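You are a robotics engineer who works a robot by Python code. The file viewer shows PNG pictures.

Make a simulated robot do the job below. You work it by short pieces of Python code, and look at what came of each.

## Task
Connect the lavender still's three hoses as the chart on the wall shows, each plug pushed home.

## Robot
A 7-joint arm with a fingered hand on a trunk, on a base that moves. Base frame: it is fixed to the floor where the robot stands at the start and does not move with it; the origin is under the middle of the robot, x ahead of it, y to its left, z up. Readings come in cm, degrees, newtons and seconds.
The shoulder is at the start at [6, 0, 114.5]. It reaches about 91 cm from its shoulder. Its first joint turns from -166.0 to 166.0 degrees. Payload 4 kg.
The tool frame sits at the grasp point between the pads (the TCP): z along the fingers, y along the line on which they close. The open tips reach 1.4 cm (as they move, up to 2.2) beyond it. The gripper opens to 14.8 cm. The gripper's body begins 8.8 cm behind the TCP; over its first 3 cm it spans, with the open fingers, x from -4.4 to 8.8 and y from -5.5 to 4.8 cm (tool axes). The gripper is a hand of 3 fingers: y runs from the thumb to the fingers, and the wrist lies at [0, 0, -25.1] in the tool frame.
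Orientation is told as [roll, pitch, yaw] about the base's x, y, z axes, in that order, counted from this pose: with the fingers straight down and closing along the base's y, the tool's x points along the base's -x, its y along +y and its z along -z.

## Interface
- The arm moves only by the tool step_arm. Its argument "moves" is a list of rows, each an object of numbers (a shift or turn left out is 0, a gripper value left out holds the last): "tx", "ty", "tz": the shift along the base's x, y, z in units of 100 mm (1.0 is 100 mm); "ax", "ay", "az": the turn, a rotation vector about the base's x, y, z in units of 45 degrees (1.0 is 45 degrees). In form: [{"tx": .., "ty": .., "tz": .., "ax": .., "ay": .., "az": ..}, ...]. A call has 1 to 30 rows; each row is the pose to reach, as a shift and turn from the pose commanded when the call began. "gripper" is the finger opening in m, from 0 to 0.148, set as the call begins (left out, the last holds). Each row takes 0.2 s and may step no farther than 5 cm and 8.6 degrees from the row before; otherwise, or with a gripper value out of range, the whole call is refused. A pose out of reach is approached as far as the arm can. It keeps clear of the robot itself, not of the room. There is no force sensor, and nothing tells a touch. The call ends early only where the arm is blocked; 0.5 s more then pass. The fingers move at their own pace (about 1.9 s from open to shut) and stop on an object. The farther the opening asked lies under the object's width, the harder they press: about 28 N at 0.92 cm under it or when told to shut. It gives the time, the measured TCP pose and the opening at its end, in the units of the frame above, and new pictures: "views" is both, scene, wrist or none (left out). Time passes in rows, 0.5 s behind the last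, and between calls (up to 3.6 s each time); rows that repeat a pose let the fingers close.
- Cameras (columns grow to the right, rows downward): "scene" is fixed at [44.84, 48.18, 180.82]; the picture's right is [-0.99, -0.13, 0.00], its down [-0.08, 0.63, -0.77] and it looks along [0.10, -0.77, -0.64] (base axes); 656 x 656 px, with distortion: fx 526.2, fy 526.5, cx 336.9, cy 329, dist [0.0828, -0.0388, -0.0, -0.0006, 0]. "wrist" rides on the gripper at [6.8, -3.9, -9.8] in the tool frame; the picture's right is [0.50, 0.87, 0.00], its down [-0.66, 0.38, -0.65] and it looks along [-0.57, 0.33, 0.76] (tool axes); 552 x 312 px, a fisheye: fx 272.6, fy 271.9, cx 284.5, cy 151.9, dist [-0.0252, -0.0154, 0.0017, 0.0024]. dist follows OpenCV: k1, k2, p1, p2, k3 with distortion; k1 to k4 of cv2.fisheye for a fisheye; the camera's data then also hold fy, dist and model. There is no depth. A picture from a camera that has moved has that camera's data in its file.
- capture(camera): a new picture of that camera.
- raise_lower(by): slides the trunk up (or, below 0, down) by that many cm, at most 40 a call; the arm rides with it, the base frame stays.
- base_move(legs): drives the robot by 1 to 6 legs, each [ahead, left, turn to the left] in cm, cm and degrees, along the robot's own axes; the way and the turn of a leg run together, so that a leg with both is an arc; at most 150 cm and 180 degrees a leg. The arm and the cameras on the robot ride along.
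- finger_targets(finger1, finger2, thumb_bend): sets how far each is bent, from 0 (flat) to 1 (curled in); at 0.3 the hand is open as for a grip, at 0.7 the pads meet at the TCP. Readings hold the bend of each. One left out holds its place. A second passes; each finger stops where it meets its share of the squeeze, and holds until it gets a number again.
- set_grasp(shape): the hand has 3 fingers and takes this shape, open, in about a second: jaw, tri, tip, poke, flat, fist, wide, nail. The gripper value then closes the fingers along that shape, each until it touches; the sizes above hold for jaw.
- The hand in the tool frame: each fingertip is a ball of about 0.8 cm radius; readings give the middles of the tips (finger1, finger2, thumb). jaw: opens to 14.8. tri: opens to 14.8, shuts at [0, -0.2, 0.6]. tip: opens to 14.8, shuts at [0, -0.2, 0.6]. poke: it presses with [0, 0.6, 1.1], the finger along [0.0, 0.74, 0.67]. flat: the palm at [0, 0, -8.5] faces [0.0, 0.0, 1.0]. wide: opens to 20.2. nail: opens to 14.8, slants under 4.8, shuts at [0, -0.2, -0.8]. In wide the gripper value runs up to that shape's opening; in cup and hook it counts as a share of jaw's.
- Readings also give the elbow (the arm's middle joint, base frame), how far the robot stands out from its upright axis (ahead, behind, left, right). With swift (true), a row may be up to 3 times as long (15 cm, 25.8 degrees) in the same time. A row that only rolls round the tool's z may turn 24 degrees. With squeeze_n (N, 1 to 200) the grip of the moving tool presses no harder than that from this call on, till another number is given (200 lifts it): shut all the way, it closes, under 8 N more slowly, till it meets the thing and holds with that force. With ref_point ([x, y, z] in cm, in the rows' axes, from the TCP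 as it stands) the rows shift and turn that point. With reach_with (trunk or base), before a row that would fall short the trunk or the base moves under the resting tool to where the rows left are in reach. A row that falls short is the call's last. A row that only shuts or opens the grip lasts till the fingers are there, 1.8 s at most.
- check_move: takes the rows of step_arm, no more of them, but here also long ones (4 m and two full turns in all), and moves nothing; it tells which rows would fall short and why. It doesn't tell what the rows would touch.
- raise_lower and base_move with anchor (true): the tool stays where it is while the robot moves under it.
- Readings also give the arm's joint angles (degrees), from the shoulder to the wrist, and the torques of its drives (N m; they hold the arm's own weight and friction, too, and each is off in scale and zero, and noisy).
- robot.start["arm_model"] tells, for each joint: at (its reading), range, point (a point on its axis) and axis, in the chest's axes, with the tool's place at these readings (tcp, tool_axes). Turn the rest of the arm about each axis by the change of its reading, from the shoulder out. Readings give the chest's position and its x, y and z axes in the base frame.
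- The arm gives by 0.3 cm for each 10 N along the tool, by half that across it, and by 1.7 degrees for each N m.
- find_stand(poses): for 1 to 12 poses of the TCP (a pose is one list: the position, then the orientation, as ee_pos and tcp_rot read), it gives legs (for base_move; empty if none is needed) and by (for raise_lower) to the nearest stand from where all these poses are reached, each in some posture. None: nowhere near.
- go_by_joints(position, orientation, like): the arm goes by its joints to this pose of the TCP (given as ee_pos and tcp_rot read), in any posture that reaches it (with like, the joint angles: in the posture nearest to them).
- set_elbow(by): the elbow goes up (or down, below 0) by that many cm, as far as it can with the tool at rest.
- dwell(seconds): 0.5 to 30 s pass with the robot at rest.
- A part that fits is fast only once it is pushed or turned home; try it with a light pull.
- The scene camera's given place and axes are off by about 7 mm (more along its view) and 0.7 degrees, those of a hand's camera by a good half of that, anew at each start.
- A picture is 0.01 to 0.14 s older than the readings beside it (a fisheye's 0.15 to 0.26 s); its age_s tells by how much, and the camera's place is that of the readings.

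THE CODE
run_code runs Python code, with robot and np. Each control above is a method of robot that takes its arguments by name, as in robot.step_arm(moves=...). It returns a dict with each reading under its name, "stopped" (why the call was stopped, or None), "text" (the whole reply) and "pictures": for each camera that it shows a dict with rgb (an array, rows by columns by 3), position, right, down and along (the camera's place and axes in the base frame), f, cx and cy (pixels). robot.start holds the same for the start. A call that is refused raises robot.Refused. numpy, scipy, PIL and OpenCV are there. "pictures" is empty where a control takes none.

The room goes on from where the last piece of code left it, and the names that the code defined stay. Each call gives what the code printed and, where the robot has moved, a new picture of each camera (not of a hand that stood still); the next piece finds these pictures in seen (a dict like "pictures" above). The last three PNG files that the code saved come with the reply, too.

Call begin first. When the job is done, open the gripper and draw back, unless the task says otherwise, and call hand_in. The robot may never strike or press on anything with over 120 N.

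Request:
begin()

```text
The code runs in /workdir/runs/start0.
time: 0.0
ee_pos: [14.26, -28.59, 134.57]
tcp_rot: [0.0, 0.1, 0.1]
gripper_width: 14.8
shape: jaw
bend: [0.3, 0.3, 0.3]
fingertips: [[7.05, 4.04, 0.62], [-7.1, 4.11, 0.6], [0.0, -8.27, 0.62]]
joint angles: [3.8, -15.5, -52.0, 84.0, -12.6, 105.4, -148.1]
joint torques: [0.98, 0.19, 1.8, -6.14, -0.08, -0.04, -0.1]
elbow: [-0.74, -2.55, 147.57]
trunk travel left (down, up): [-58.0, 1.0]
robot x, y, heading: [0.15, -0.0, -0.0]
stands out: [26.1, 28.5, 30.9, 37.6]
chest position: [-0.18, -0.06, 114.53]
chest axes: [[1.0, 0.0, 0.0001], [0.0, 1.0, 0.0], [-0.0001, 0.0, 1.0]]
at 0 s; pictures: scene, wrist
```

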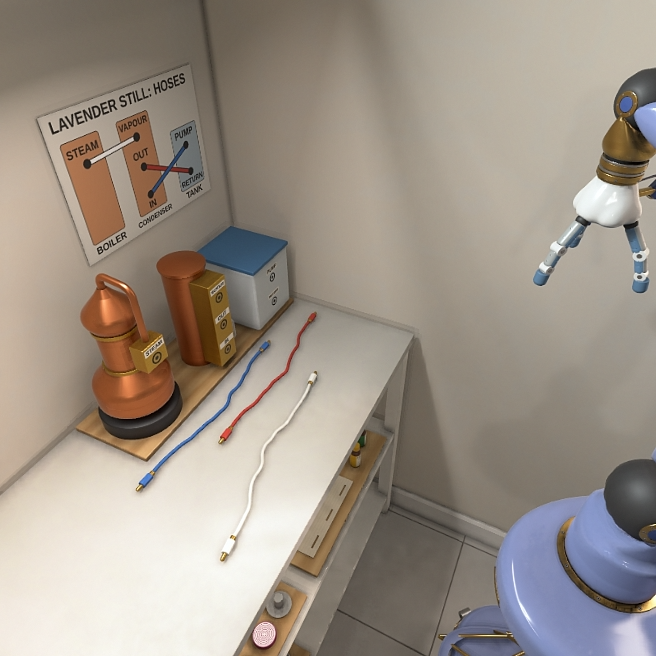

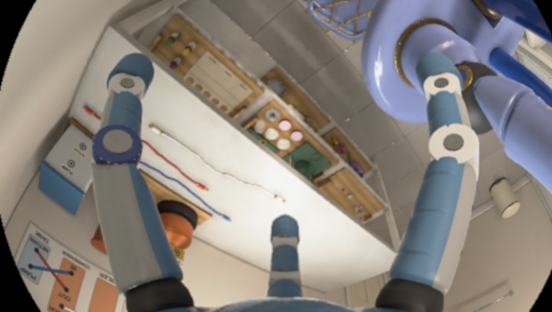

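```python
import cv2, json
from PIL import Image
s=robot.start
for k,v in s.items():
    if k!='pictures': print(k, v)
for c,p in s['pictures'].items():
    print(c,{k:v for k,v in p.items() if k!='rgb'})
def crop(img,x0,y0,x1,y1,sc,name):
    im=Image.fromarray(img[y0:y1,x0:x1]).resize(((x1-x0)*sc,(y1-y0)*sc),Image.BICUBIC); im.save(name)
im=s['pictures']['scene']['rgb']
crop(im,20,50,240,280,4,'a.png')
crop(im,60,210,340,470,4,'b.png')
crop(im,110,300,360,580,4,'c.png')
```

```text
stopped None
text time: 0.0
ee_pos: [14.26, -28.59, 134.57]
tcp_rot: [0.0, 0.1, 0.1]
gripper_width: 14.8
shape: jaw
bend: [0.3, 0.3, 0.3]
fingertips: [[7.05, 4.04, 0.62], [-7.1, 4.11, 0.6], [0.0, -8.27, 0.62]]
joint angles: [3.8, -15.5, -52.0, 84.0, -12.6, 105.4, -148.1]
joint torques: [0.98, 0.19, 1.8, -6.14, -0.08, -0.04, -0.1]
elbow: [-0.74, -2.55, 147.57]
trunk travel left (down, up): [-58.0, 1.0]
robot x, y, heading: [0.15, -0.0, -0.0]
stands out: [26.1, 28.5, 30.9, 37.6]
chest position: [-0.18, -0.06, 114.53]
chest axes: [[1.0, 0.0, 0.0001], [0.0, 1.0, 0.0], [-0.0001, 0.0, 1.0]]
time 0.0
ee_pos [14.26, -28.59, 134.57]
tcp_rot [0.0, 0.1, 0.1]
gripper_width 14.8
shape jaw
bend [0.3, 0.3, 0.3]
fingertips [[7.05, 4.04, 0.62], [-7.1, 4.11, 0.6], [0.0, -8.27, 0.62]]
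joint angles [3.8, -15.5, -52.0, 84.0, -12.6, 105.4, -148.1]
joint torques [0.98, 0.19, 1.8, -6.14, -0.08, -0.04, -0.1]
elbow [-0.74, -2.55, 147.57]
trunk travel left (down, up) [-58.0, 1.0]
robot x, y, heading [0.15, -0.0, -0.0]
stands out [26.1, 28.5, 30.9, 37.6]
chest position [-0.18, -0.06, 114.53]
chest axes [[1.0, 0.0, 0.0001], [0.0, 1.0, 0.0], [-0.0001, 0.0, 1.0]]
arm_model {'at': [3.79, -15.49, -51.98, 83.96, -12.61, 105.38, -148.12], 'range': [[-164.0, 164.0], [-84.0, 118.0], [-147.0, 147.0], [2.0, 147.0], [-164.0, 164.0], [-115.0, 115.0], [-172.0, 172.0]], 'point': [[6.01, 0.0, -16.17], [6.01, 0.0, 0.02], [3.32, 0.18, 9.75], [-0.99, -2.42, 33.06], [3.1, -10.51, 39.23], [14.3, -28.52, 45.06], [14.3, -28.52, 38.06]], 'axis': [[-0.0001, 0.0, -1.0], [0.0662, 0.9978, 0.0], [-0.2665, 0.0177, 0.9637], [0.7983, 0.5644, 0.2104], [0.5091, -0.8189, 0.265], [0.8493, 0.528, 0.0], [-0.0001, 0.0002, -1.0]], 'slides': [False, False, False, False, False, False, False], 'tcp': [14.29, -28.52, 19.99], 'tool_axes': [[-1.0, 0.0001, 0.0001], [0.0001, 1.0, 0.0002], [-0.0001, 0.0002, -1.0]]}
scene {'position': array([ 44.84,  48.18, 180.82]), 'right': array([-0.992 , -0.1266,  0.    ]), 'down': array([-0.0805,  0.6309, -0.7717]), 'along': array([ 0.0977, -0.7655, -0.636 ]), 'f': 526.2, 'cx': 336.9, 'cy': 329.0, 'fy': 526.5, 'dist': array([ 0.0828, -0.0388, -0.    , -0.0006,  0.    ]), 'model': 'radial', 'age_s': 0.095}
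wrist {'position': array([  7.52, -32.51, 144.31]), 'right': array([-4.998e-01,  8.662e-01, -8.000e-04]), 'down': array([0.6554, 0.3788, 0.6534]), 'along': array([ 0.5663,  0.326 , -0.757 ]), 'f': 272.6, 'cx': 284.5, 'cy': 151.9, 'fy': 271.9, 'dist': array([-0.0252, -0.0154,  0.0017,  0.0024]), 'model': 'fisheye', 'age_s': 0.162}
at 0 s; pictures: a.png, b.png, c.png
```

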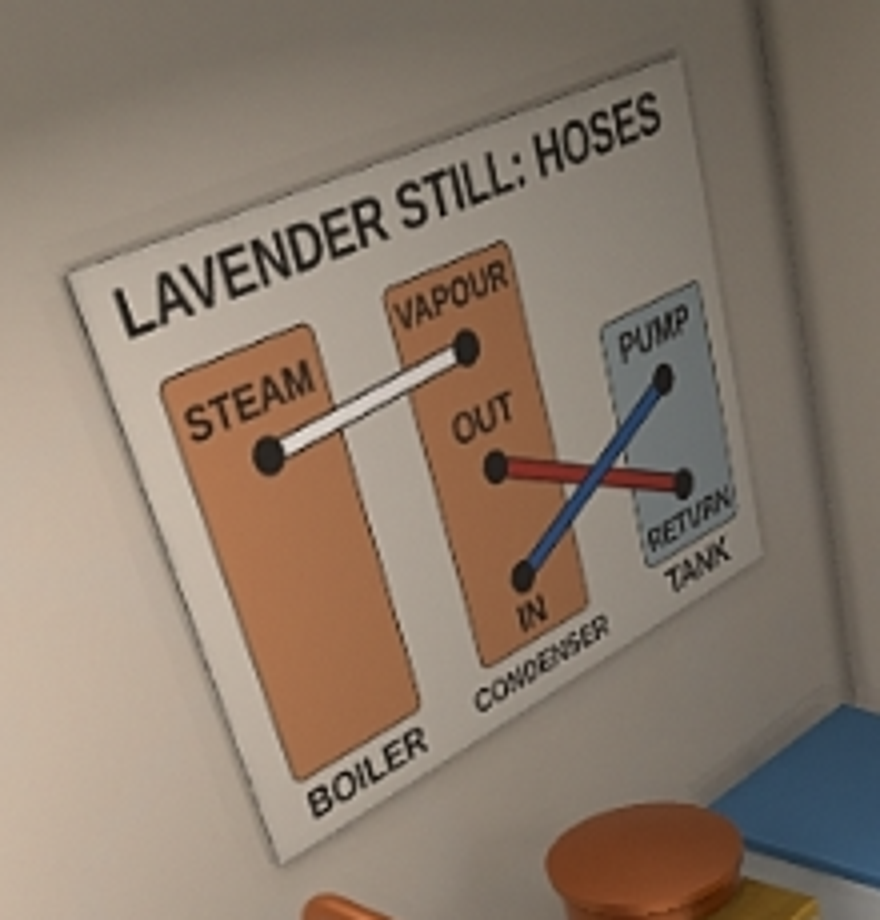

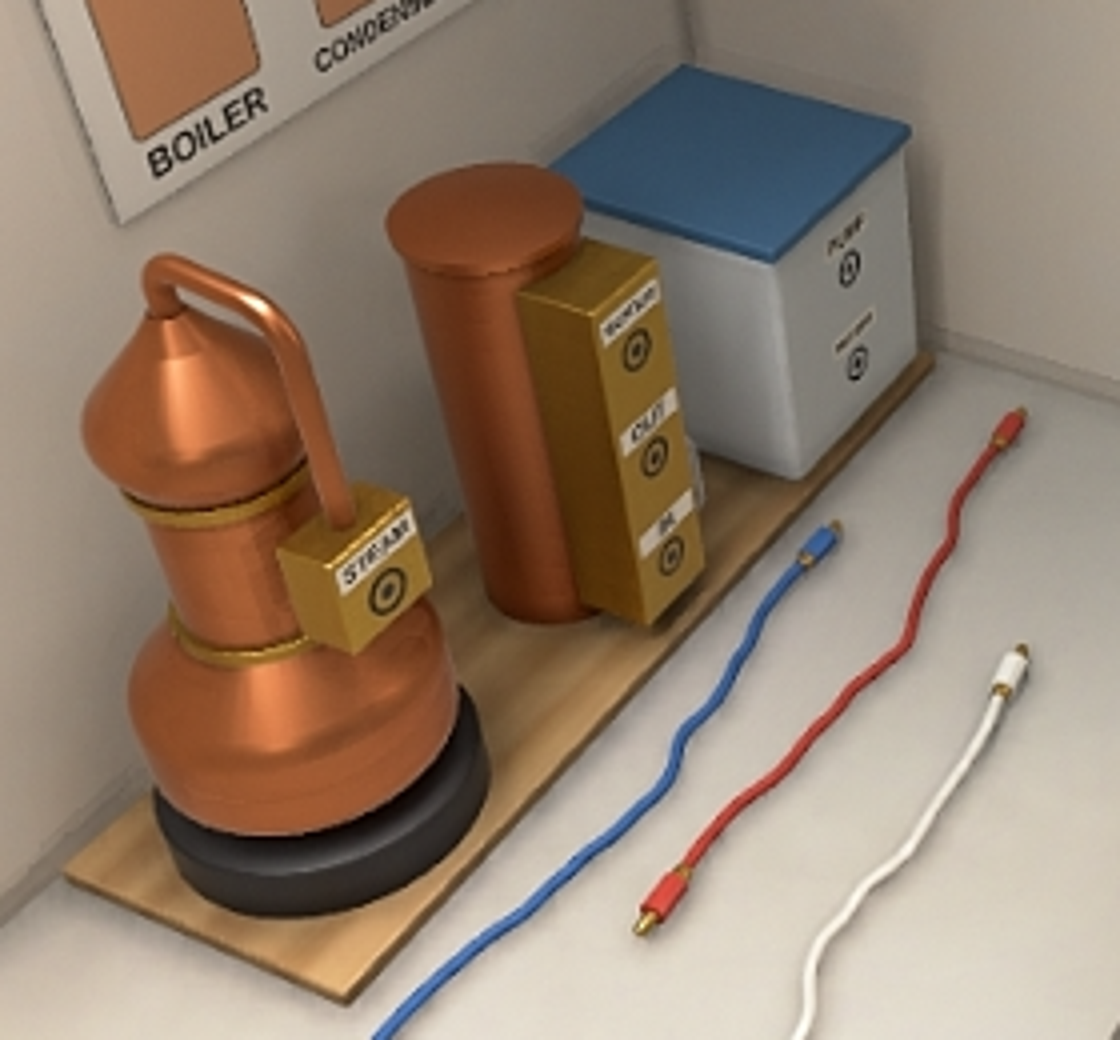

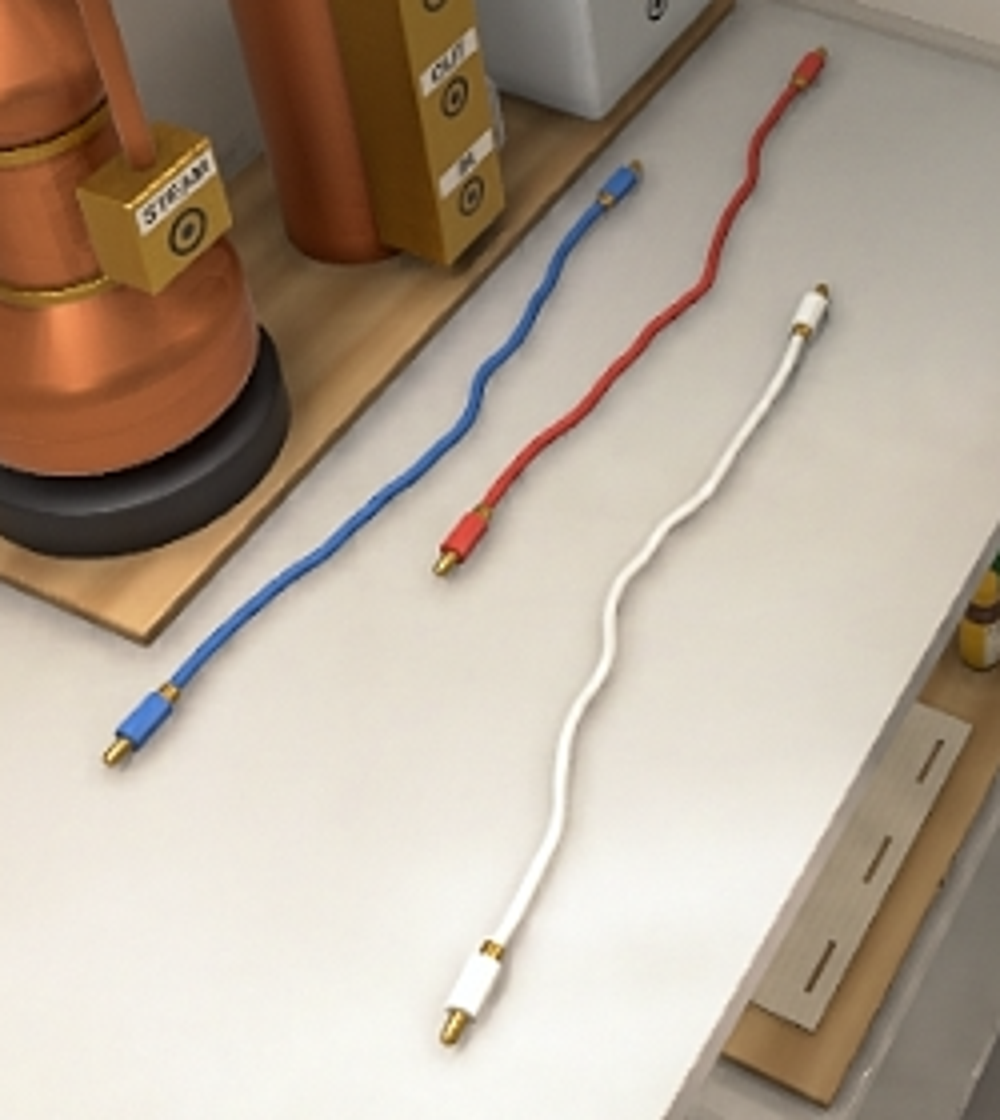

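```python
from scipy.spatial.transform import Rotation as Rot
from scipy.optimize import least_squares
def Kof(p): return np.array([[p['f'],0,p['cx']],[0,p['fy'],p['cy']],[0,0,1.]])
def Rof(p):
    M=np.array([p['right'],p['down'],p['along']],float).T
    U,_,Vt=np.linalg.svd(M); return U@Vt
def ray(p,u,v):
    pt=np.array([[[u,v]]],float)
    if p['model']=='fisheye':
        x=(u-p['cx'])/p['f']; y=(v-p['cy'])/p['fy']; td=np.hypot(x,y); k=p['dist']; t=td
        for _ in range(20):
            t2=t*t; fv=t*(1+k[0]*t2+k[1]*t2**2+k[2]*t2**3+k[3]*t2**4)-td
            df=1+3*k[0]*t2+5*k[1]*t2**2+7*k[2]*t2**3+9*k[3]*t2**4; t-=fv/df
        d=np.array([np.sin(t)*x/max(td,1e-9),np.sin(t)*y/max(td,1e-9),np.cos(t)])
    else:
        n=cv2.undistortPoints(pt,Kof(p),np.array(p['dist'],float))[0,0]; d=np.array([n[0],n[1],1]); d/=np.linalg.norm(d)
    return np.array(p['position'],float), Rof(p)@d
def proj(p,P):
    P=np.atleast_2d(np.array(P,float)); c=(P-p['position'])@Rof(p)
    if p['model']=='fisheye':
        r=np.hypot(c[:,0],c[:,1]); t=np.arctan2(r,c[:,2]); k=p['dist']; t2=t*t
        td=t*(1+k[0]*t2+k[1]*t2**2+k[2]*t2**3+k[3]*t2**4)
        o=np.stack([p['cx']+p['f']*td*c[:,0]/np.maximum(r,1e-9),p['cy']+p['fy']*td*c[:,1]/np.maximum(r,1e-9)],1)
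    else:
        o=cv2.projectPoints(c,np.zeros(3),np.zeros(3),Kof(p),np.array(p['dist'],float))[0][:,0]
    return o if len(o)>1 else o[0]
def onplane(p,u,v,val,ax=2):
    o,d=ray(p,u,v); return o+d*(val-o[ax])/d[ax]
def tri(obs):
    A=np.zeros((3,3)); b=np.zeros(3); rs=[ray(*o) for o in obs]
    for o,d in rs:
        M=np.eye(3)-np.outer(d,d); A+=M; b+=M@o
    P=np.linalg.solve(A,b)
    return P,[round(float(np.linalg.norm(np.cross(P-o,d))),2) for o,d in rs]
np.set_printoptions(precision=2,suppress=True,linewidth=150)
S0=s['pictures']['scene']; W0=s['pictures']['wrist']
crop(W0['rgb'],0,0,330,312,3,'a.png')
print(tri([(S0,225,439),(W0,203,187)]))
print(tri([(S0,145,481),(W0,225,217)]))
print(tri([(S0,313,378),(W0,155,128)]))
print(tri([(S0,312,317),(W0,89,110)]))
print(tri([(S0,228,546),(W0,278,197)]))
print(tri([(S0,414,334),(W0,109,26)]))
```

```text
(array([ 78.84, -23.45,  86.13]), [0.68, 0.68])
(array([ 91.69, -10.85,  86.01]), [1.0, 1.0])
(array([ 62.32, -44.38,  86.45]), [0.8, 0.8])
(array([ 66.51, -67.97,  86.93]), [0.93, 0.93])
(array([70.75,  0.51, 85.89]), [0.94, 0.94])
(array([ 37.49, -65.29,  86.46]), [0.52, 0.52])
at 0 s; pictures: a.png
```

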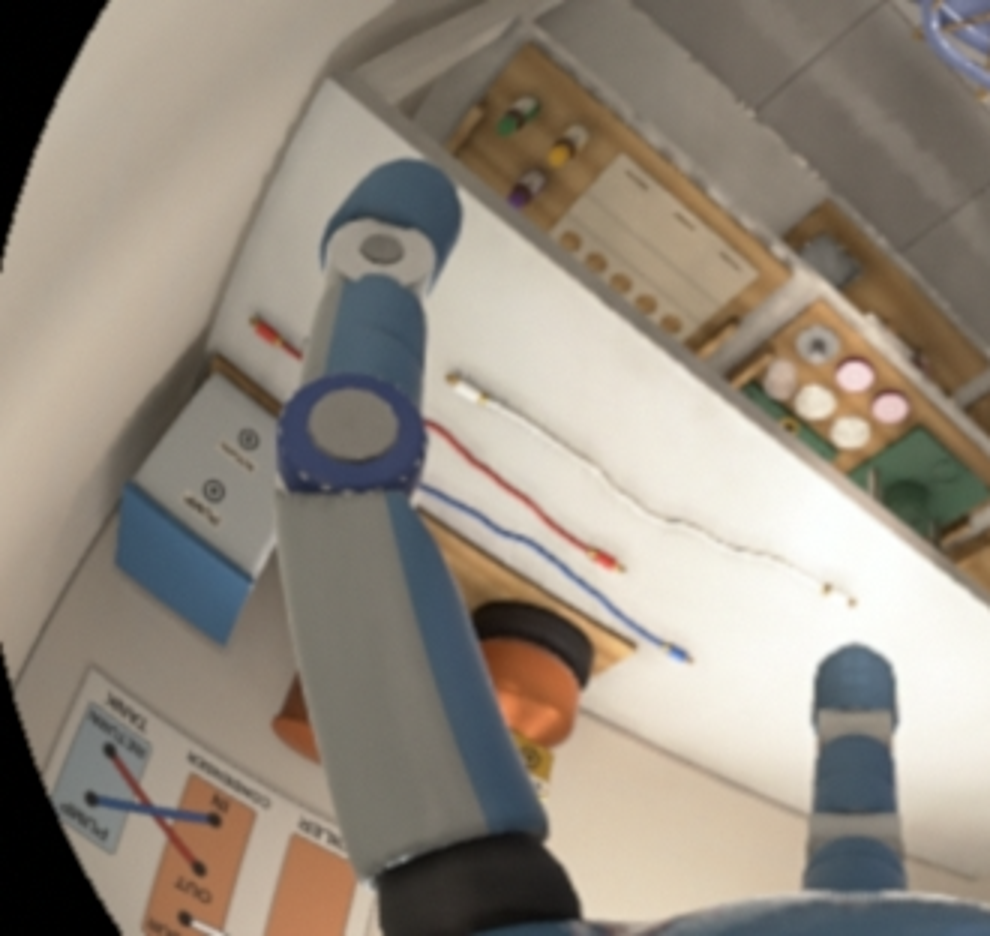

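```python
for n,(u,v) in dict(corner=(414,334),edge=(240,654),back=(293,297),back2=(0,493),bd1=(76,428),bd2=(146,459),bd3=(293,299),
  bl1=(145,481),bl2=(265,345),r1=(225,435),r2=(312,317),w1=(228,546),w2=(313,378)).items():
    print(n,onplane(S0,u,v,86))
print(tri([(S0,272.3,277.3),(W0,71,163.3)]))
print(tri([(S0,274.3,301),(W0,82.6,146.5)]))
print(tri([(S0,157,358),(W0,177,253)]))
print(tri([(S0,186,145),(W0,30.6,266)]))
```

```text
corner [ 37.74 -66.49  86.  ]
edge [64.41 16.84 86.  ]
back [ 74.66 -79.49  86.  ]
back2 [120.    -5.98  86.  ]
bd1 [113.66 -23.42  86.  ]
bd2 [ 94.64 -17.05  86.  ]
bd3 [ 74.46 -78.47  86.  ]
bl1 [ 92.59 -11.78  86.  ]
bl2 [ 77.99 -56.66  86.  ]
r1 [ 79.76 -25.32  86.  ]
r2 [ 67.3  -70.48  86.  ]
w1 [71.52 -0.14 86.  ]
w2 [ 62.96 -45.75  86.  ]
(array([ 76.84, -66.7 , 100.53]), [0.85, 0.85])
(array([ 76.86, -66.67,  92.67]), [0.84, 0.84])
(array([ 90.49, -25.16, 107.38]), [0.94, 0.94])
(array([ 96.48, -71.9 , 132.62]), [1.15, 1.15])
at 0 s; pictures: none, as the robot has not moved
```

```python
def show(r,keys=('time','ee_pos','tcp_rot','gripper_width','bend','fingertips','stopped')):
    print({k:r.get(k) for k in keys})
ims=[]
for shp in ['jaw','tip','nail']:
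    r=robot.set_grasp(shape=shp)
    for g in [0.05,0.03,0.015,0.0]:
        r=robot.step_arm(moves=[{}]*3,gripper=g,views='both')
        print(shp,g,r['gripper_width'],r['bend'],r['fingertips'],r['time'])
        if g==0.015: ims.append((r['pictures']['scene']['rgb'][150:320,530:656],r['pictures']['wrist']['rgb']))
Image.fromarray(np.hstack([i[0] for i in ims])).resize((126*3*3,170*3),Image.BICUBIC).save('a.png')
Image.fromarray(np.vstack([i[1] for i in ims])).save('b.png')
```

```text
jaw 0.05 4.9 [0.56, 0.56, 0.57] [[2.8, 1.71, 0.63], [-2.75, 1.71, 0.59], [-0.01, -3.31, 0.51]] 3.8
jaw 0.03 2.92 [0.62, 0.62, 0.62] [[1.89, 1.09, 0.64], [-1.9, 1.09, 0.62], [0.03, -2.35, 0.6]] 5.2
jaw 0.015 1.53 [0.66, 0.66, 0.66] [[1.33, 0.82, 0.57], [-1.34, 0.86, 0.71], [0.08, -1.5, 0.61]] 6.5
jaw 0.0 0.0 [0.71, 0.71, 0.7] [[0.51, 0.29, 0.55], [-0.56, 0.32, 0.61], [-0.02, -0.52, 0.54]] 8.0
tip 0.05 5.04 [0.57, 0.57, 0.56] [[2.79, 1.55, 0.59], [-2.82, 1.56, 0.62], [0.03, -3.34, 0.52]] 11.6
tip 0.03 2.9 [0.62, 0.62, 0.63] [[1.92, 1.13, 0.6], [-1.95, 1.13, 0.59], [0.02, -2.18, 0.51]] 13.0
tip 0.015 1.43 [0.66, 0.66, 0.66] [[1.34, 0.82, 0.65], [-1.34, 0.83, 0.56], [-0.03, -1.47, 0.57]] 14.2
tip 0.0 0.02 [0.71, 0.71, 0.7] [[0.49, 0.41, 0.53], [-0.46, 0.47, 0.56], [0.02, -0.47, 0.47]] 15.7
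nail 0.05 5.03 [0.6, 0.6, 0.49] [[2.91, 1.73, -0.67], [-2.97, 1.68, -0.64], [0.04, -3.3, -0.71]] 19.3
nail 0.03 2.93 [0.67, 0.67, 0.55] [[1.99, 1.04, -0.87], [-2.03, 1.21, -0.8], [0.05, -2.38, -0.78]] 20.9
nail 0.015 1.49 [0.71, 0.71, 0.59] [[1.29, 0.81, -0.79], [-1.33, 0.89, -0.8], [-0.02, -1.45, -0.73]] 22.5
nail 0.0 0.0 [0.75, 0.75, 0.65] [[0.47, 0.3, -0.79], [-0.56, 0.29, -0.77], [-0.07, -0.68, -0.89]] 23.9
at 24 s; pictures: scene, wrist, a.png, b.png
```

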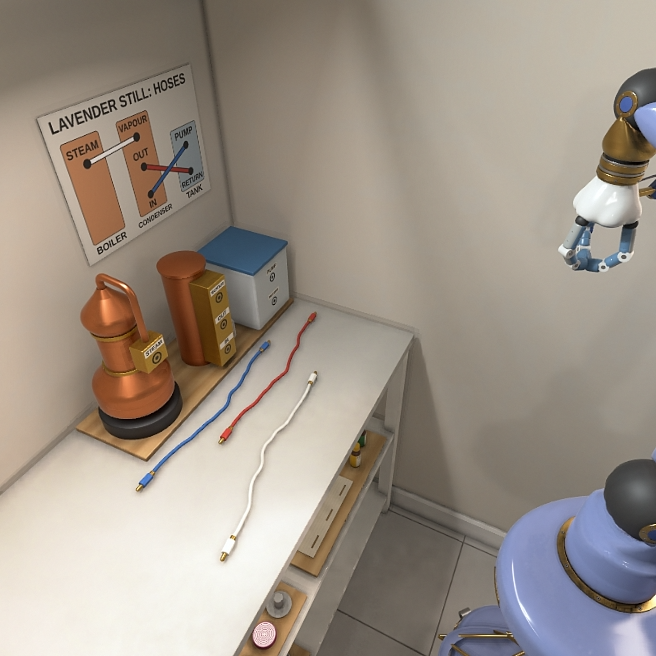

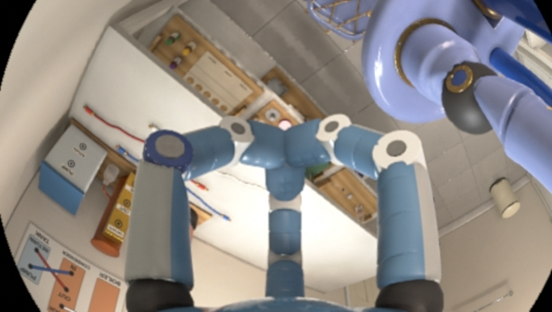

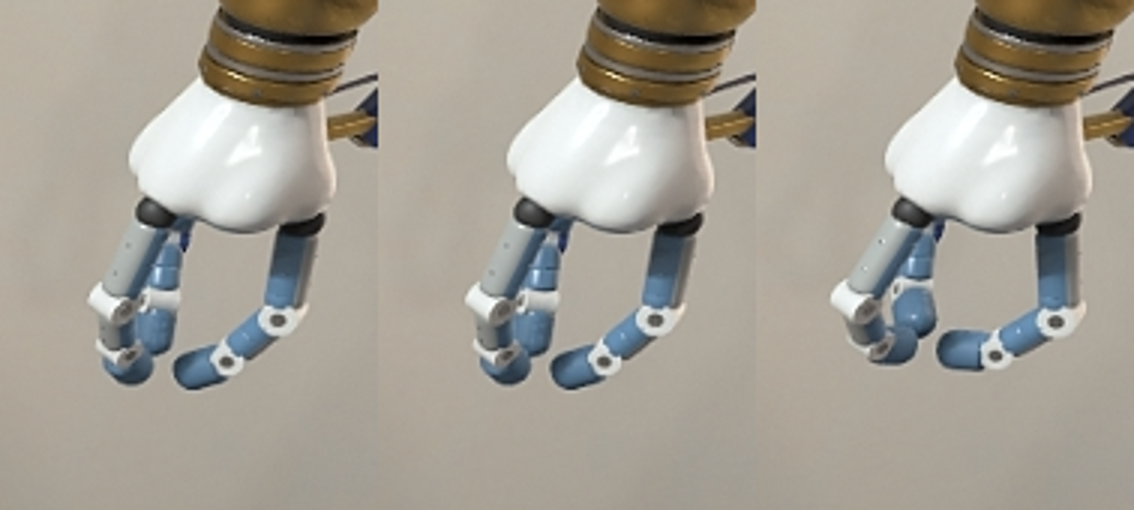

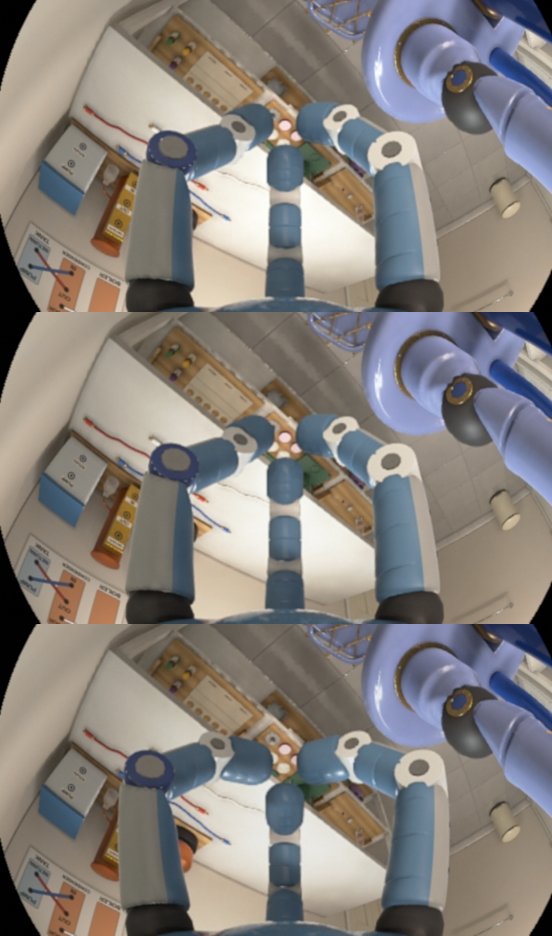

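```python
r=robot.set_grasp(shape='jaw')
ims=[]
def both():
    a=robot.capture(camera='scene')['pictures']['scene']; b=robot.capture(camera='wrist')['pictures']['wrist']; return a,b
for f in [(1.0,0.3,0.3),(1.0,0.6,0.6),(1.0,0.66,0.66),(0.85,0.66,0.66),(0.0,0.66,0.66)]:
    r=robot.finger_targets(finger1=f[0],finger2=f[1],thumb_bend=f[2]); r=robot.dwell(seconds=1)
    print(f,r['gripper_width'],r['bend'],r['fingertips'],r['time'])
    a,b=both(); ims.append((a['rgb'][150:320,530:656],b['rgb']))
Image.fromarray(np.hstack([i[0] for i in ims])).resize((126*5*2,170*2),Image.BICUBIC).save('a.png')
Image.fromarray(np.vstack([i[1] for i in ims])).save('b.png')
WT=dict(W0); WT.update(position=np.array([6.8,-3.9,-9.8]),right=[0.5,0.866,0],down=[-0.655,0.378,-0.654],along=[-0.566,0.327,0.757])
for n,(u,v) in dict(pip=(172,148),dip=(239,126),mcp=(160,295)).items(): print(n,onplane(WT,u,v,0.8,0))
```

```text
(1.0, 0.3, 0.3) 6.74 [0.89, 0.3, 0.31] [[-1.84, -0.96, -2.27], [-7.12, 4.18, 0.59], [-0.04, -8.48, 0.49]] 27.1
(1.0, 0.6, 0.6) 3.44 [1.0, 0.6, 0.61] [[-1.79, -1.01, -4.55], [-2.28, 1.34, 0.56], [0.04, -1.91, 0.05]] 29.4
(1.0, 0.66, 0.66) 3.35 [1.0, 0.66, 0.67] [[-1.79, -1.01, -4.55], [-1.31, 0.74, 0.64], [0.01, -0.91, -0.14]] 31.4
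(0.85, 0.66, 0.66) 0.63 [0.85, 0.66, 0.67] [[-1.18, -0.71, -1.83], [-1.31, 0.74, 0.64], [0.01, -0.91, -0.14]] 33.7
(0.0, 0.66, 0.66) 9.05 [0.17, 0.66, 0.66] [[8.38, 4.79, -0.32], [-1.36, 0.75, 0.59], [-0.03, -1.49, 0.58]] 35.9
pip [ 0.8  -4.36 -3.87]
dip [ 0.8  -2.43 -1.43]
mcp [ 0.8  -3.5  -8.22]
at 36 s; pictures: scene, wrist, a.png, b.png
```

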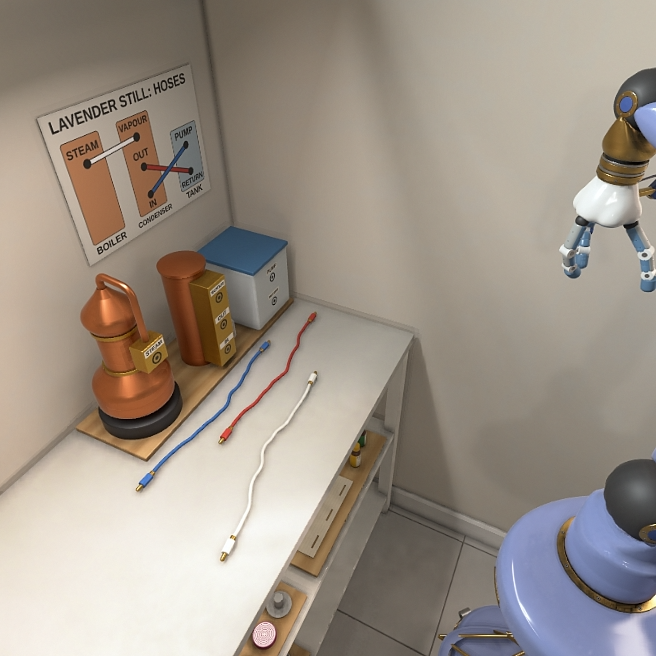

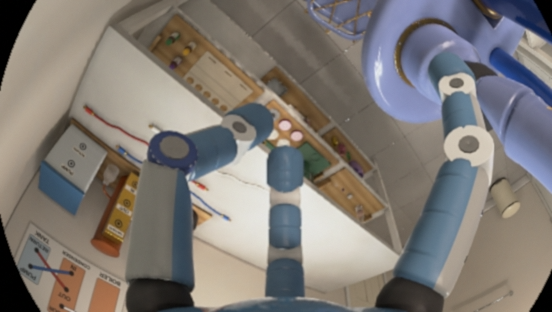

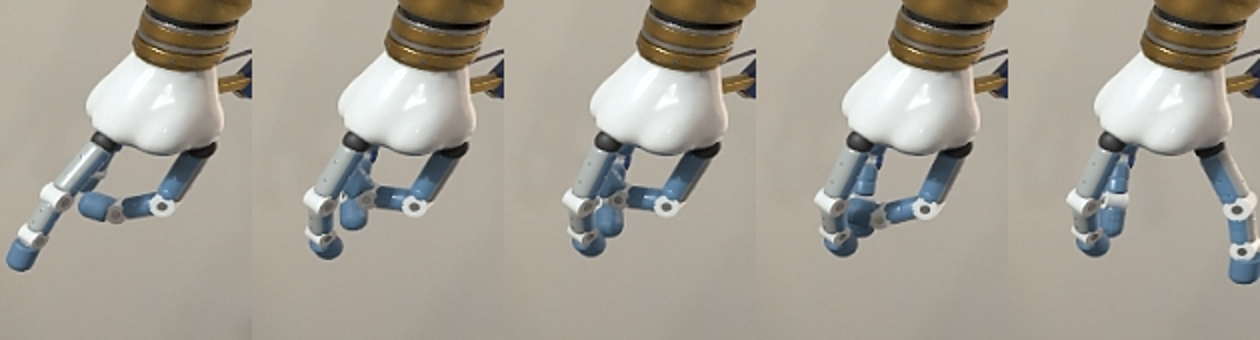

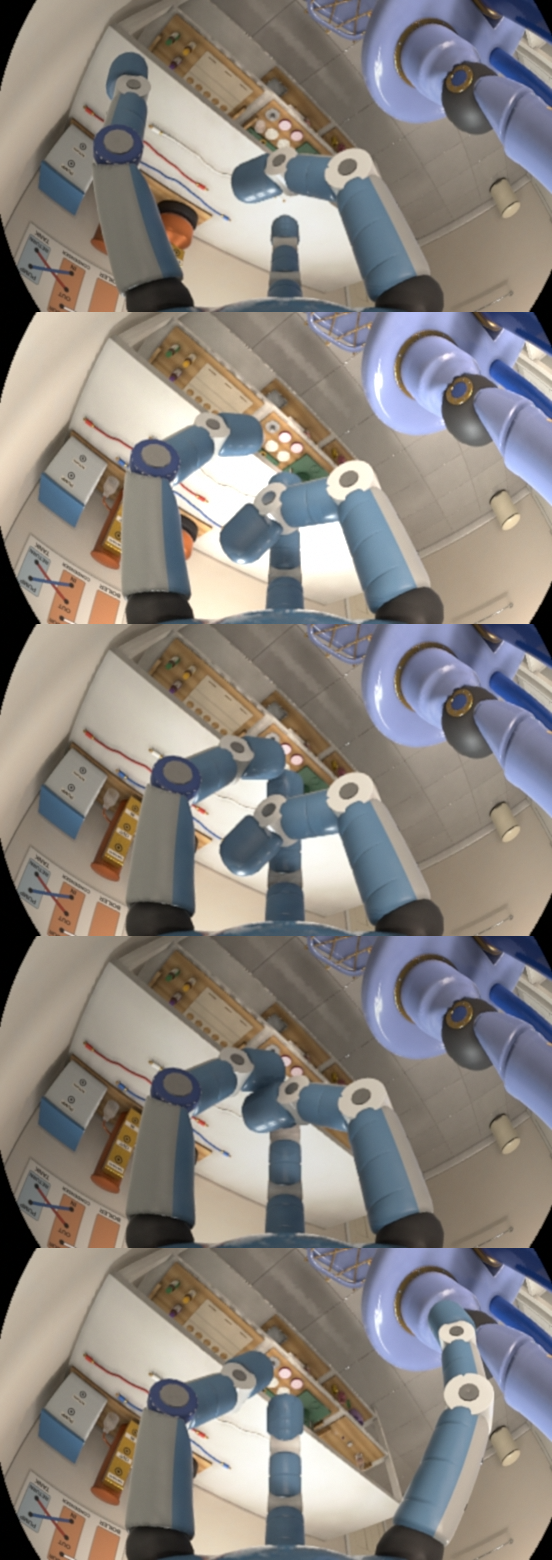

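```python
ims=[]
for f in [(0.45,0.45,0.45),(0.45,1.0,0.45),(0.58,1.0,0.58),(0.65,1.0,0.65),(0.45,1.0,0.45),(0.45,0.45,0.45),(0.45,0.45,1.0),(0.58,0.58,1.0),(0.65,0.65,1.0)]:
    r=robot.finger_targets(finger1=f[0],finger2=f[1],thumb_bend=f[2]); r=robot.dwell(seconds=1)
    print(f,r['gripper_width'],r['bend'],r['fingertips'],r['time'])
    if 0.65 in f or 0.58 in f:
        a,b=both(); ims.append((a['rgb'][150:320,530:656],b['rgb']))
Image.fromarray(np.hstack([i[0] for i in ims])).resize((126*4*2,170*2),Image.BICUBIC).save('a.png')
Image.fromarray(np.vstack([i[1] for i in ims])).save('b.png')
```

```text
(0.45, 0.45, 0.45) 7.88 [0.45, 0.45, 0.44] [[4.68, 2.71, 0.64], [-4.74, 2.69, 0.66], [0.05, -5.45, 0.61]] 38.2
(0.45, 1.0, 0.45) 7.56 [0.45, 0.99, 0.36] [[4.68, 2.71, 0.64], [1.79, -0.99, -4.39], [0.04, -5.1, 0.37]] 40.4
(0.58, 1.0, 0.58) 3.33 [0.57, 1.0, 0.59] [[2.87, 1.56, 0.63], [1.8, -0.97, -4.49], [-0.03, -2.32, -0.11]] 42.6
(0.65, 1.0, 0.65) 1.02 [0.65, 1.0, 0.66] [[1.44, 0.92, 0.61], [1.8, -0.97, -4.49], [-0.02, -0.97, 0.03]] 44.5
(0.45, 1.0, 0.45) 6.81 [0.45, 1.0, 0.4] [[4.66, 2.67, 0.52], [1.8, -0.97, -4.49], [0.01, -4.06, -0.12]] 46.8
(0.45, 0.45, 0.45) 7.91 [0.45, 0.45, 0.45] [[4.66, 2.67, 0.52], [-4.67, 2.68, 0.65], [0.04, -5.47, 0.57]] 49.0
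(0.45, 0.45, 1.0) 5.21 [0.45, 0.45, 1.0] [[4.66, 2.67, 0.52], [-4.67, 2.68, 0.65], [-0.02, 2.64, -4.19]] 51.2
(0.58, 0.58, 1.0) 3.9 [0.57, 0.57, 1.0] [[2.85, 1.62, 0.61], [-2.76, 1.65, 0.59], [-0.04, 2.86, -3.87]] 53.3
(0.65, 0.65, 1.0) 3.53 [0.65, 0.65, 1.0] [[1.52, 0.93, 0.64], [-1.51, 0.92, 0.65], [-0.04, 2.86, -3.87]] 55.1
at 55 s; pictures: scene, wrist, a.png, b.png
```

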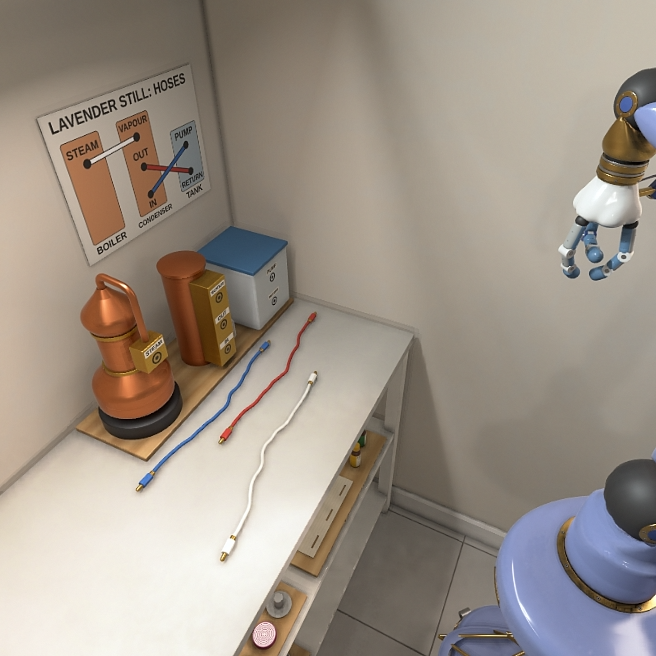

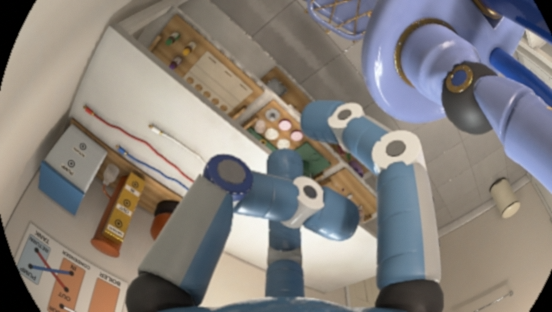

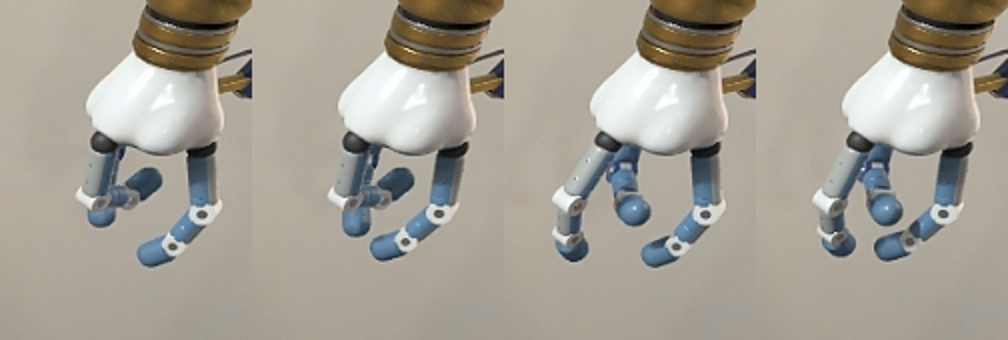

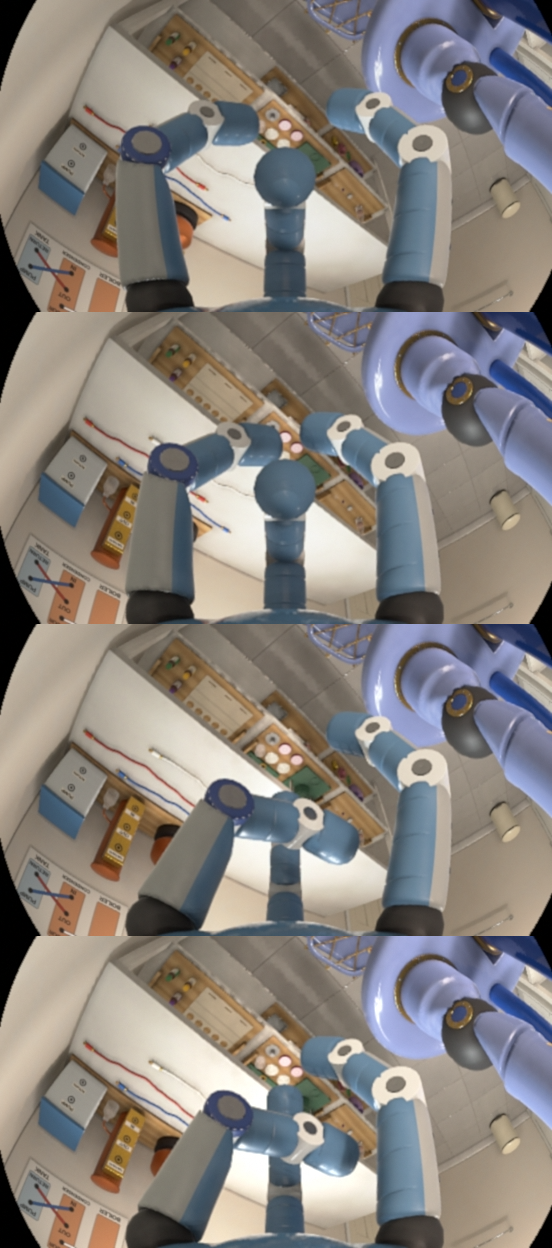

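```python
R0=np.diag([-1.,1,-1])
def rpy2R(e): return Rot.from_euler('xyz',e,degrees=True).as_matrix()@R0
def R2rpy(R): return Rot.from_matrix(R@R0).as_euler('xyz',degrees=True)
YAW=-17.75
T=Rot.from_euler('z',YAW,degrees=True).as_matrix()   # table frame (u,v,z) -> base
def tb(p): return np.array(p,float)@T      # base -> table
def bt(p): return np.array(p,float)@T.T    # table -> base
class St: pass
st=St()
def sync(r):
    st.r=r; st.P=np.array(r['ee_pos'],float); st.R=rpy2R(r['tcp_rot'])
def meas(r=None):
    r=r or st.r; return np.array(r['ee_pos'],float), rpy2R(r['tcp_rot'])
def rows_to(P,R,step=3.0,astep=6.0,ref=None):
    P=np.array(P,float)
    rv=Rot.from_matrix(R@st.R.T).as_rotvec()
    ref=np.zeros(3) if ref is None else np.array(ref,float)
    a=st.P+st.R@ref; b=P+R@ref
    n=int(max(1,np.ceil(max(np.linalg.norm(b-a),np.linalg.norm(P-st.P))/step),np.ceil(np.degrees(np.linalg.norm(rv))/astep)))
    out=[]
    for i in range(1,n+1):
        Ri=Rot.from_rotvec(rv*i/n).as_matrix()@st.R
        out.append((a+(b-a)*i/n-Ri@ref,Ri))
    return out
def mkrow(P,R):
    d=(P-st.P)/10; w=np.degrees(Rot.from_matrix(R@st.R.T).as_rotvec())/45
    return dict(tx=float(d[0]),ty=float(d[1]),tz=float(d[2]),ax=float(w[0]),ay=float(w[1]),az=float(w[2]))
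def run_poses(ps,views='none',**kw):
    while ps:
        ch,ps=ps[:30],ps[30:]
        r=robot.step_arm(moves=[mkrow(*p) for p in ch],views=views if not ps else 'none',**kw)
        st.r=r; st.P,st.R=ch[-1]
        Pm,Rm=meas(r); e=np.linalg.norm(Pm-st.P); ea=np.degrees(Rot.from_matrix(Rm@st.R.T).magnitude())
        if r['stopped'] or e>1.0 or ea>4:
            print('!! stopped',r['stopped'],'err',e,ea); print(r['text']); sync(r); raise RuntimeError('move fell short')
    return r
def go(P,R=None,step=3.0,astep=6.0,ref=None,views='none',hold=0,**kw):
    R=st.R if R is None else R
    ps=rows_to(P,R,step,astep,ref); ps+= [ps[-1]]*hold
    return run_poses(ps,views,**kw)
def chk(P,R):
    ps=rows_to(P,R,8,15); return robot.check_move(moves=[mkrow(*p) for p in ps])['text']
def info():
    r=st.r; P,R=meas()
    print('t',r['time'],'tcp(uvz)',tb(P),'err',tb(P-st.P),'aerr',np.degrees(tb(Rot.from_matrix(R@st.R.T).as_rotvec())),'\n q',r['joint angles'],'elbow',tb(r['elbow']),'\n tips',r['fingertips'],r['bend'],'tq',r['joint torques'])
r=robot.finger_targets(finger1=0.3,finger2=0.3); r=robot.set_grasp(shape='jaw'); sync(r)
r=go([32,-12,130],st.R); info(); print(r['stands out'])
```

```text
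t 59.7 tcp(uvz) [ 34.25  -1.46 129.91] err [ 0.12  0.22 -0.09] aerr [-0.13  0.06  0.  ] 
 q [-2.0, -12.4, -20.7, 95.9, -4.5, 95.9, -108.7] elbow [  2.6   -0.48 147.99] 
 tips [[7.09, 4.09, 0.63], [-7.09, 4.11, 0.54], [-0.02, -8.17, 0.6]] [0.3, 0.3, 0.3] tq [1.27, -3.74, 0.75, -6.65, -0.02, -0.1, -0.14]
[40.4, 28.5, 30.9, 26.1]
at 60 s; pictures: scene, wrist
```

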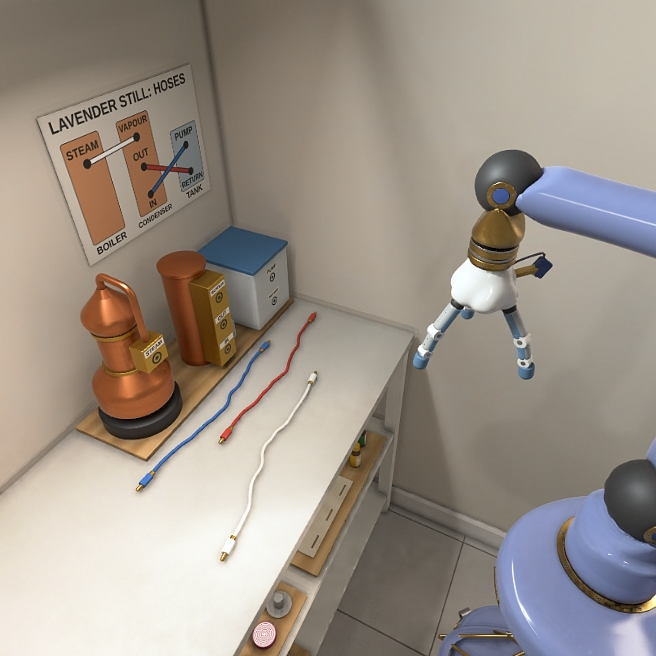

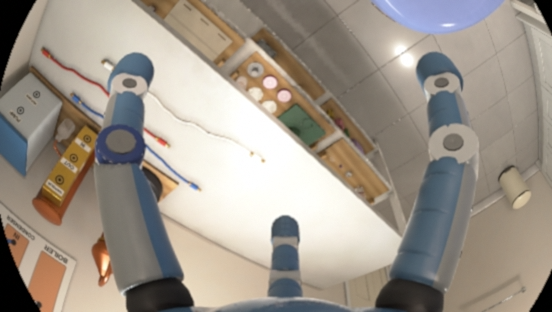

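```python
W1=seen['wrist']
r=robot.base_move(legs=[[0,0,YAW],[20,-10,0]]); sync(r); info(); print(r['robot x, y, heading'], tb(r['chest position']), r['stopped'])
```

```text
t 63.0 tcp(uvz) [ 52.25 -21.61 129.99] err [0. 0. 0.] aerr [0. 0. 0.] 
 q [-2.0, -12.6, -20.8, 96.0, -4.4, 95.8, -108.8] elbow [ 22.27 -11.5  148.02] 
 tips [[7.09, 4.09, 0.63], [-7.09, 4.11, 0.54], [-0.02, -8.17, 0.6]] [0.3, 0.3, 0.3] tq [1.04, -3.7, 0.87, -6.56, -0.12, -0.06, -0.12]
[15.91, -15.76, -17.8] [ 20.17  -9.89 114.52] None
at 63 s; pictures: scene, wrist
```

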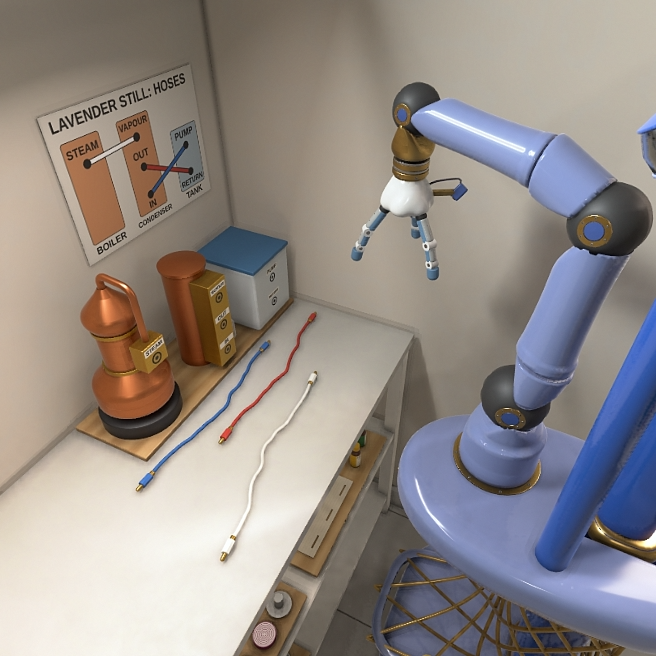

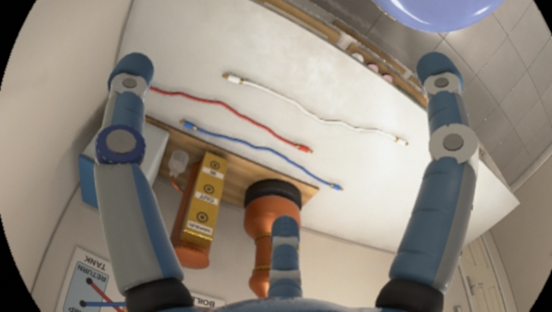

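```python
F2=np.array([-0.866025,0.5,0]); FT=np.array([0,-1.,0]); F1=np.array([0.866025,0.5,0])
def hand(psi,th,f=F2,roll=0):
    p,t=np.radians([psi,th]); h=np.array([np.cos(p),np.sin(p),0]); up=np.array([0,0,1.])
    z=np.sin(t)*h-np.cos(t)*up; fw=np.cos(t)*h+np.sin(t)*up
    A=np.array([fw,np.cross(z,fw),z]).T; zt=np.array([0,0,1.]); B=np.array([f,np.cross(zt,f),zt]).T
    return T@Rot.from_rotvec(h*np.radians(roll)).as_matrix()@A@B.T
shots=[]
def snap(name=None):
    r=robot.capture(camera='wrist'); p=r['pictures']['wrist']; p=dict(p); p['P'],p['R']=meas(r if 'ee_pos' in r else None); p['Pc'],p['Rc']=st.P.copy(),st.R.copy(); p['tips']=np.array(st.r['fingertips']); shots.append(p)
    return p
def sheet(ps,name,sc=2,cols=1):
    ims=[np.array(Image.fromarray(p['rgb']).resize((552*sc,312*sc),Image.BICUBIC)) for p in ps]
    while len(ims)%cols: ims.append(ims[0]*0)
    Image.fromarray(np.vstack([np.hstack(ims[i:i+cols]) for i in range(0,len(ims),cols)])).save(name)
for P,psi,th in [((74,-19,108),0,20),((78,-19,101),0,25),((77,-36,101),0,25)]:
    go(bt(P),hand(psi,th),hold=2); info(); snap()
sheet(shots[-3:],'a.png')
print(robot.capture(camera='wrist').keys())
```

```text
t 65.8 tcp(uvz) [ 74.   -19.02 107.85] err [-0.   -0.02 -0.15] aerr [ 0.22  0.02 -0.03] 
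 q [-2.0, 14.2, -17.9, 110.1, 15.4, 37.9, -85.1] elbow [ 37.71 -10.54 146.17] 
 tips [[7.09, 4.09, 0.63], [-7.09, 4.11, 0.54], [-0.02, -8.17, 0.6]] [0.3, 0.3, 0.3] tq [1.26, -10.66, -0.24, -6.36, 0.08, -0.42, -0.14]
t 67.1 tcp(uvz) [ 78.1  -18.95 100.89] err [ 0.1   0.05 -0.11] aerr [-0.09  0.25 -0.13] 
 q [3.9, 23.9, -10.8, 111.2, 25.3, 22.8, -94.1] elbow [ 42.84 -11.23 143.61] 
 tips [[7.09, 4.09, 0.63], [-7.09, 4.11, 0.54], [-0.02, -8.17, 0.6]] [0.3, 0.3, 0.3] tq [0.9, -12.05, -0.36, -6.1, 0.03, -0.4, -0.12]
t 68.8 tcp(uvz) [ 76.96 -36.03 100.89] err [-0.04 -0.03 -0.11] aerr [-0.01  0.2  -0.1 ] 
 q [28.5, 31.7, -6.3, 97.5, 31.0, 33.6, -116.6] elbow [ 44.32 -19.85 141.25] 
 tips [[7.09, 4.09, 0.63], [-7.09, 4.11, 0.54], [-0.02, -8.17, 0.6]] [0.3, 0.3, 0.3] tq [0.72, -14.9, -0.39, -6.12, 0.07, -0.36, -0.07]
dict_keys(['stopped', 'text', 'taken', 'pictures'])
at 69 s; pictures: scene, wrist, a.png
```

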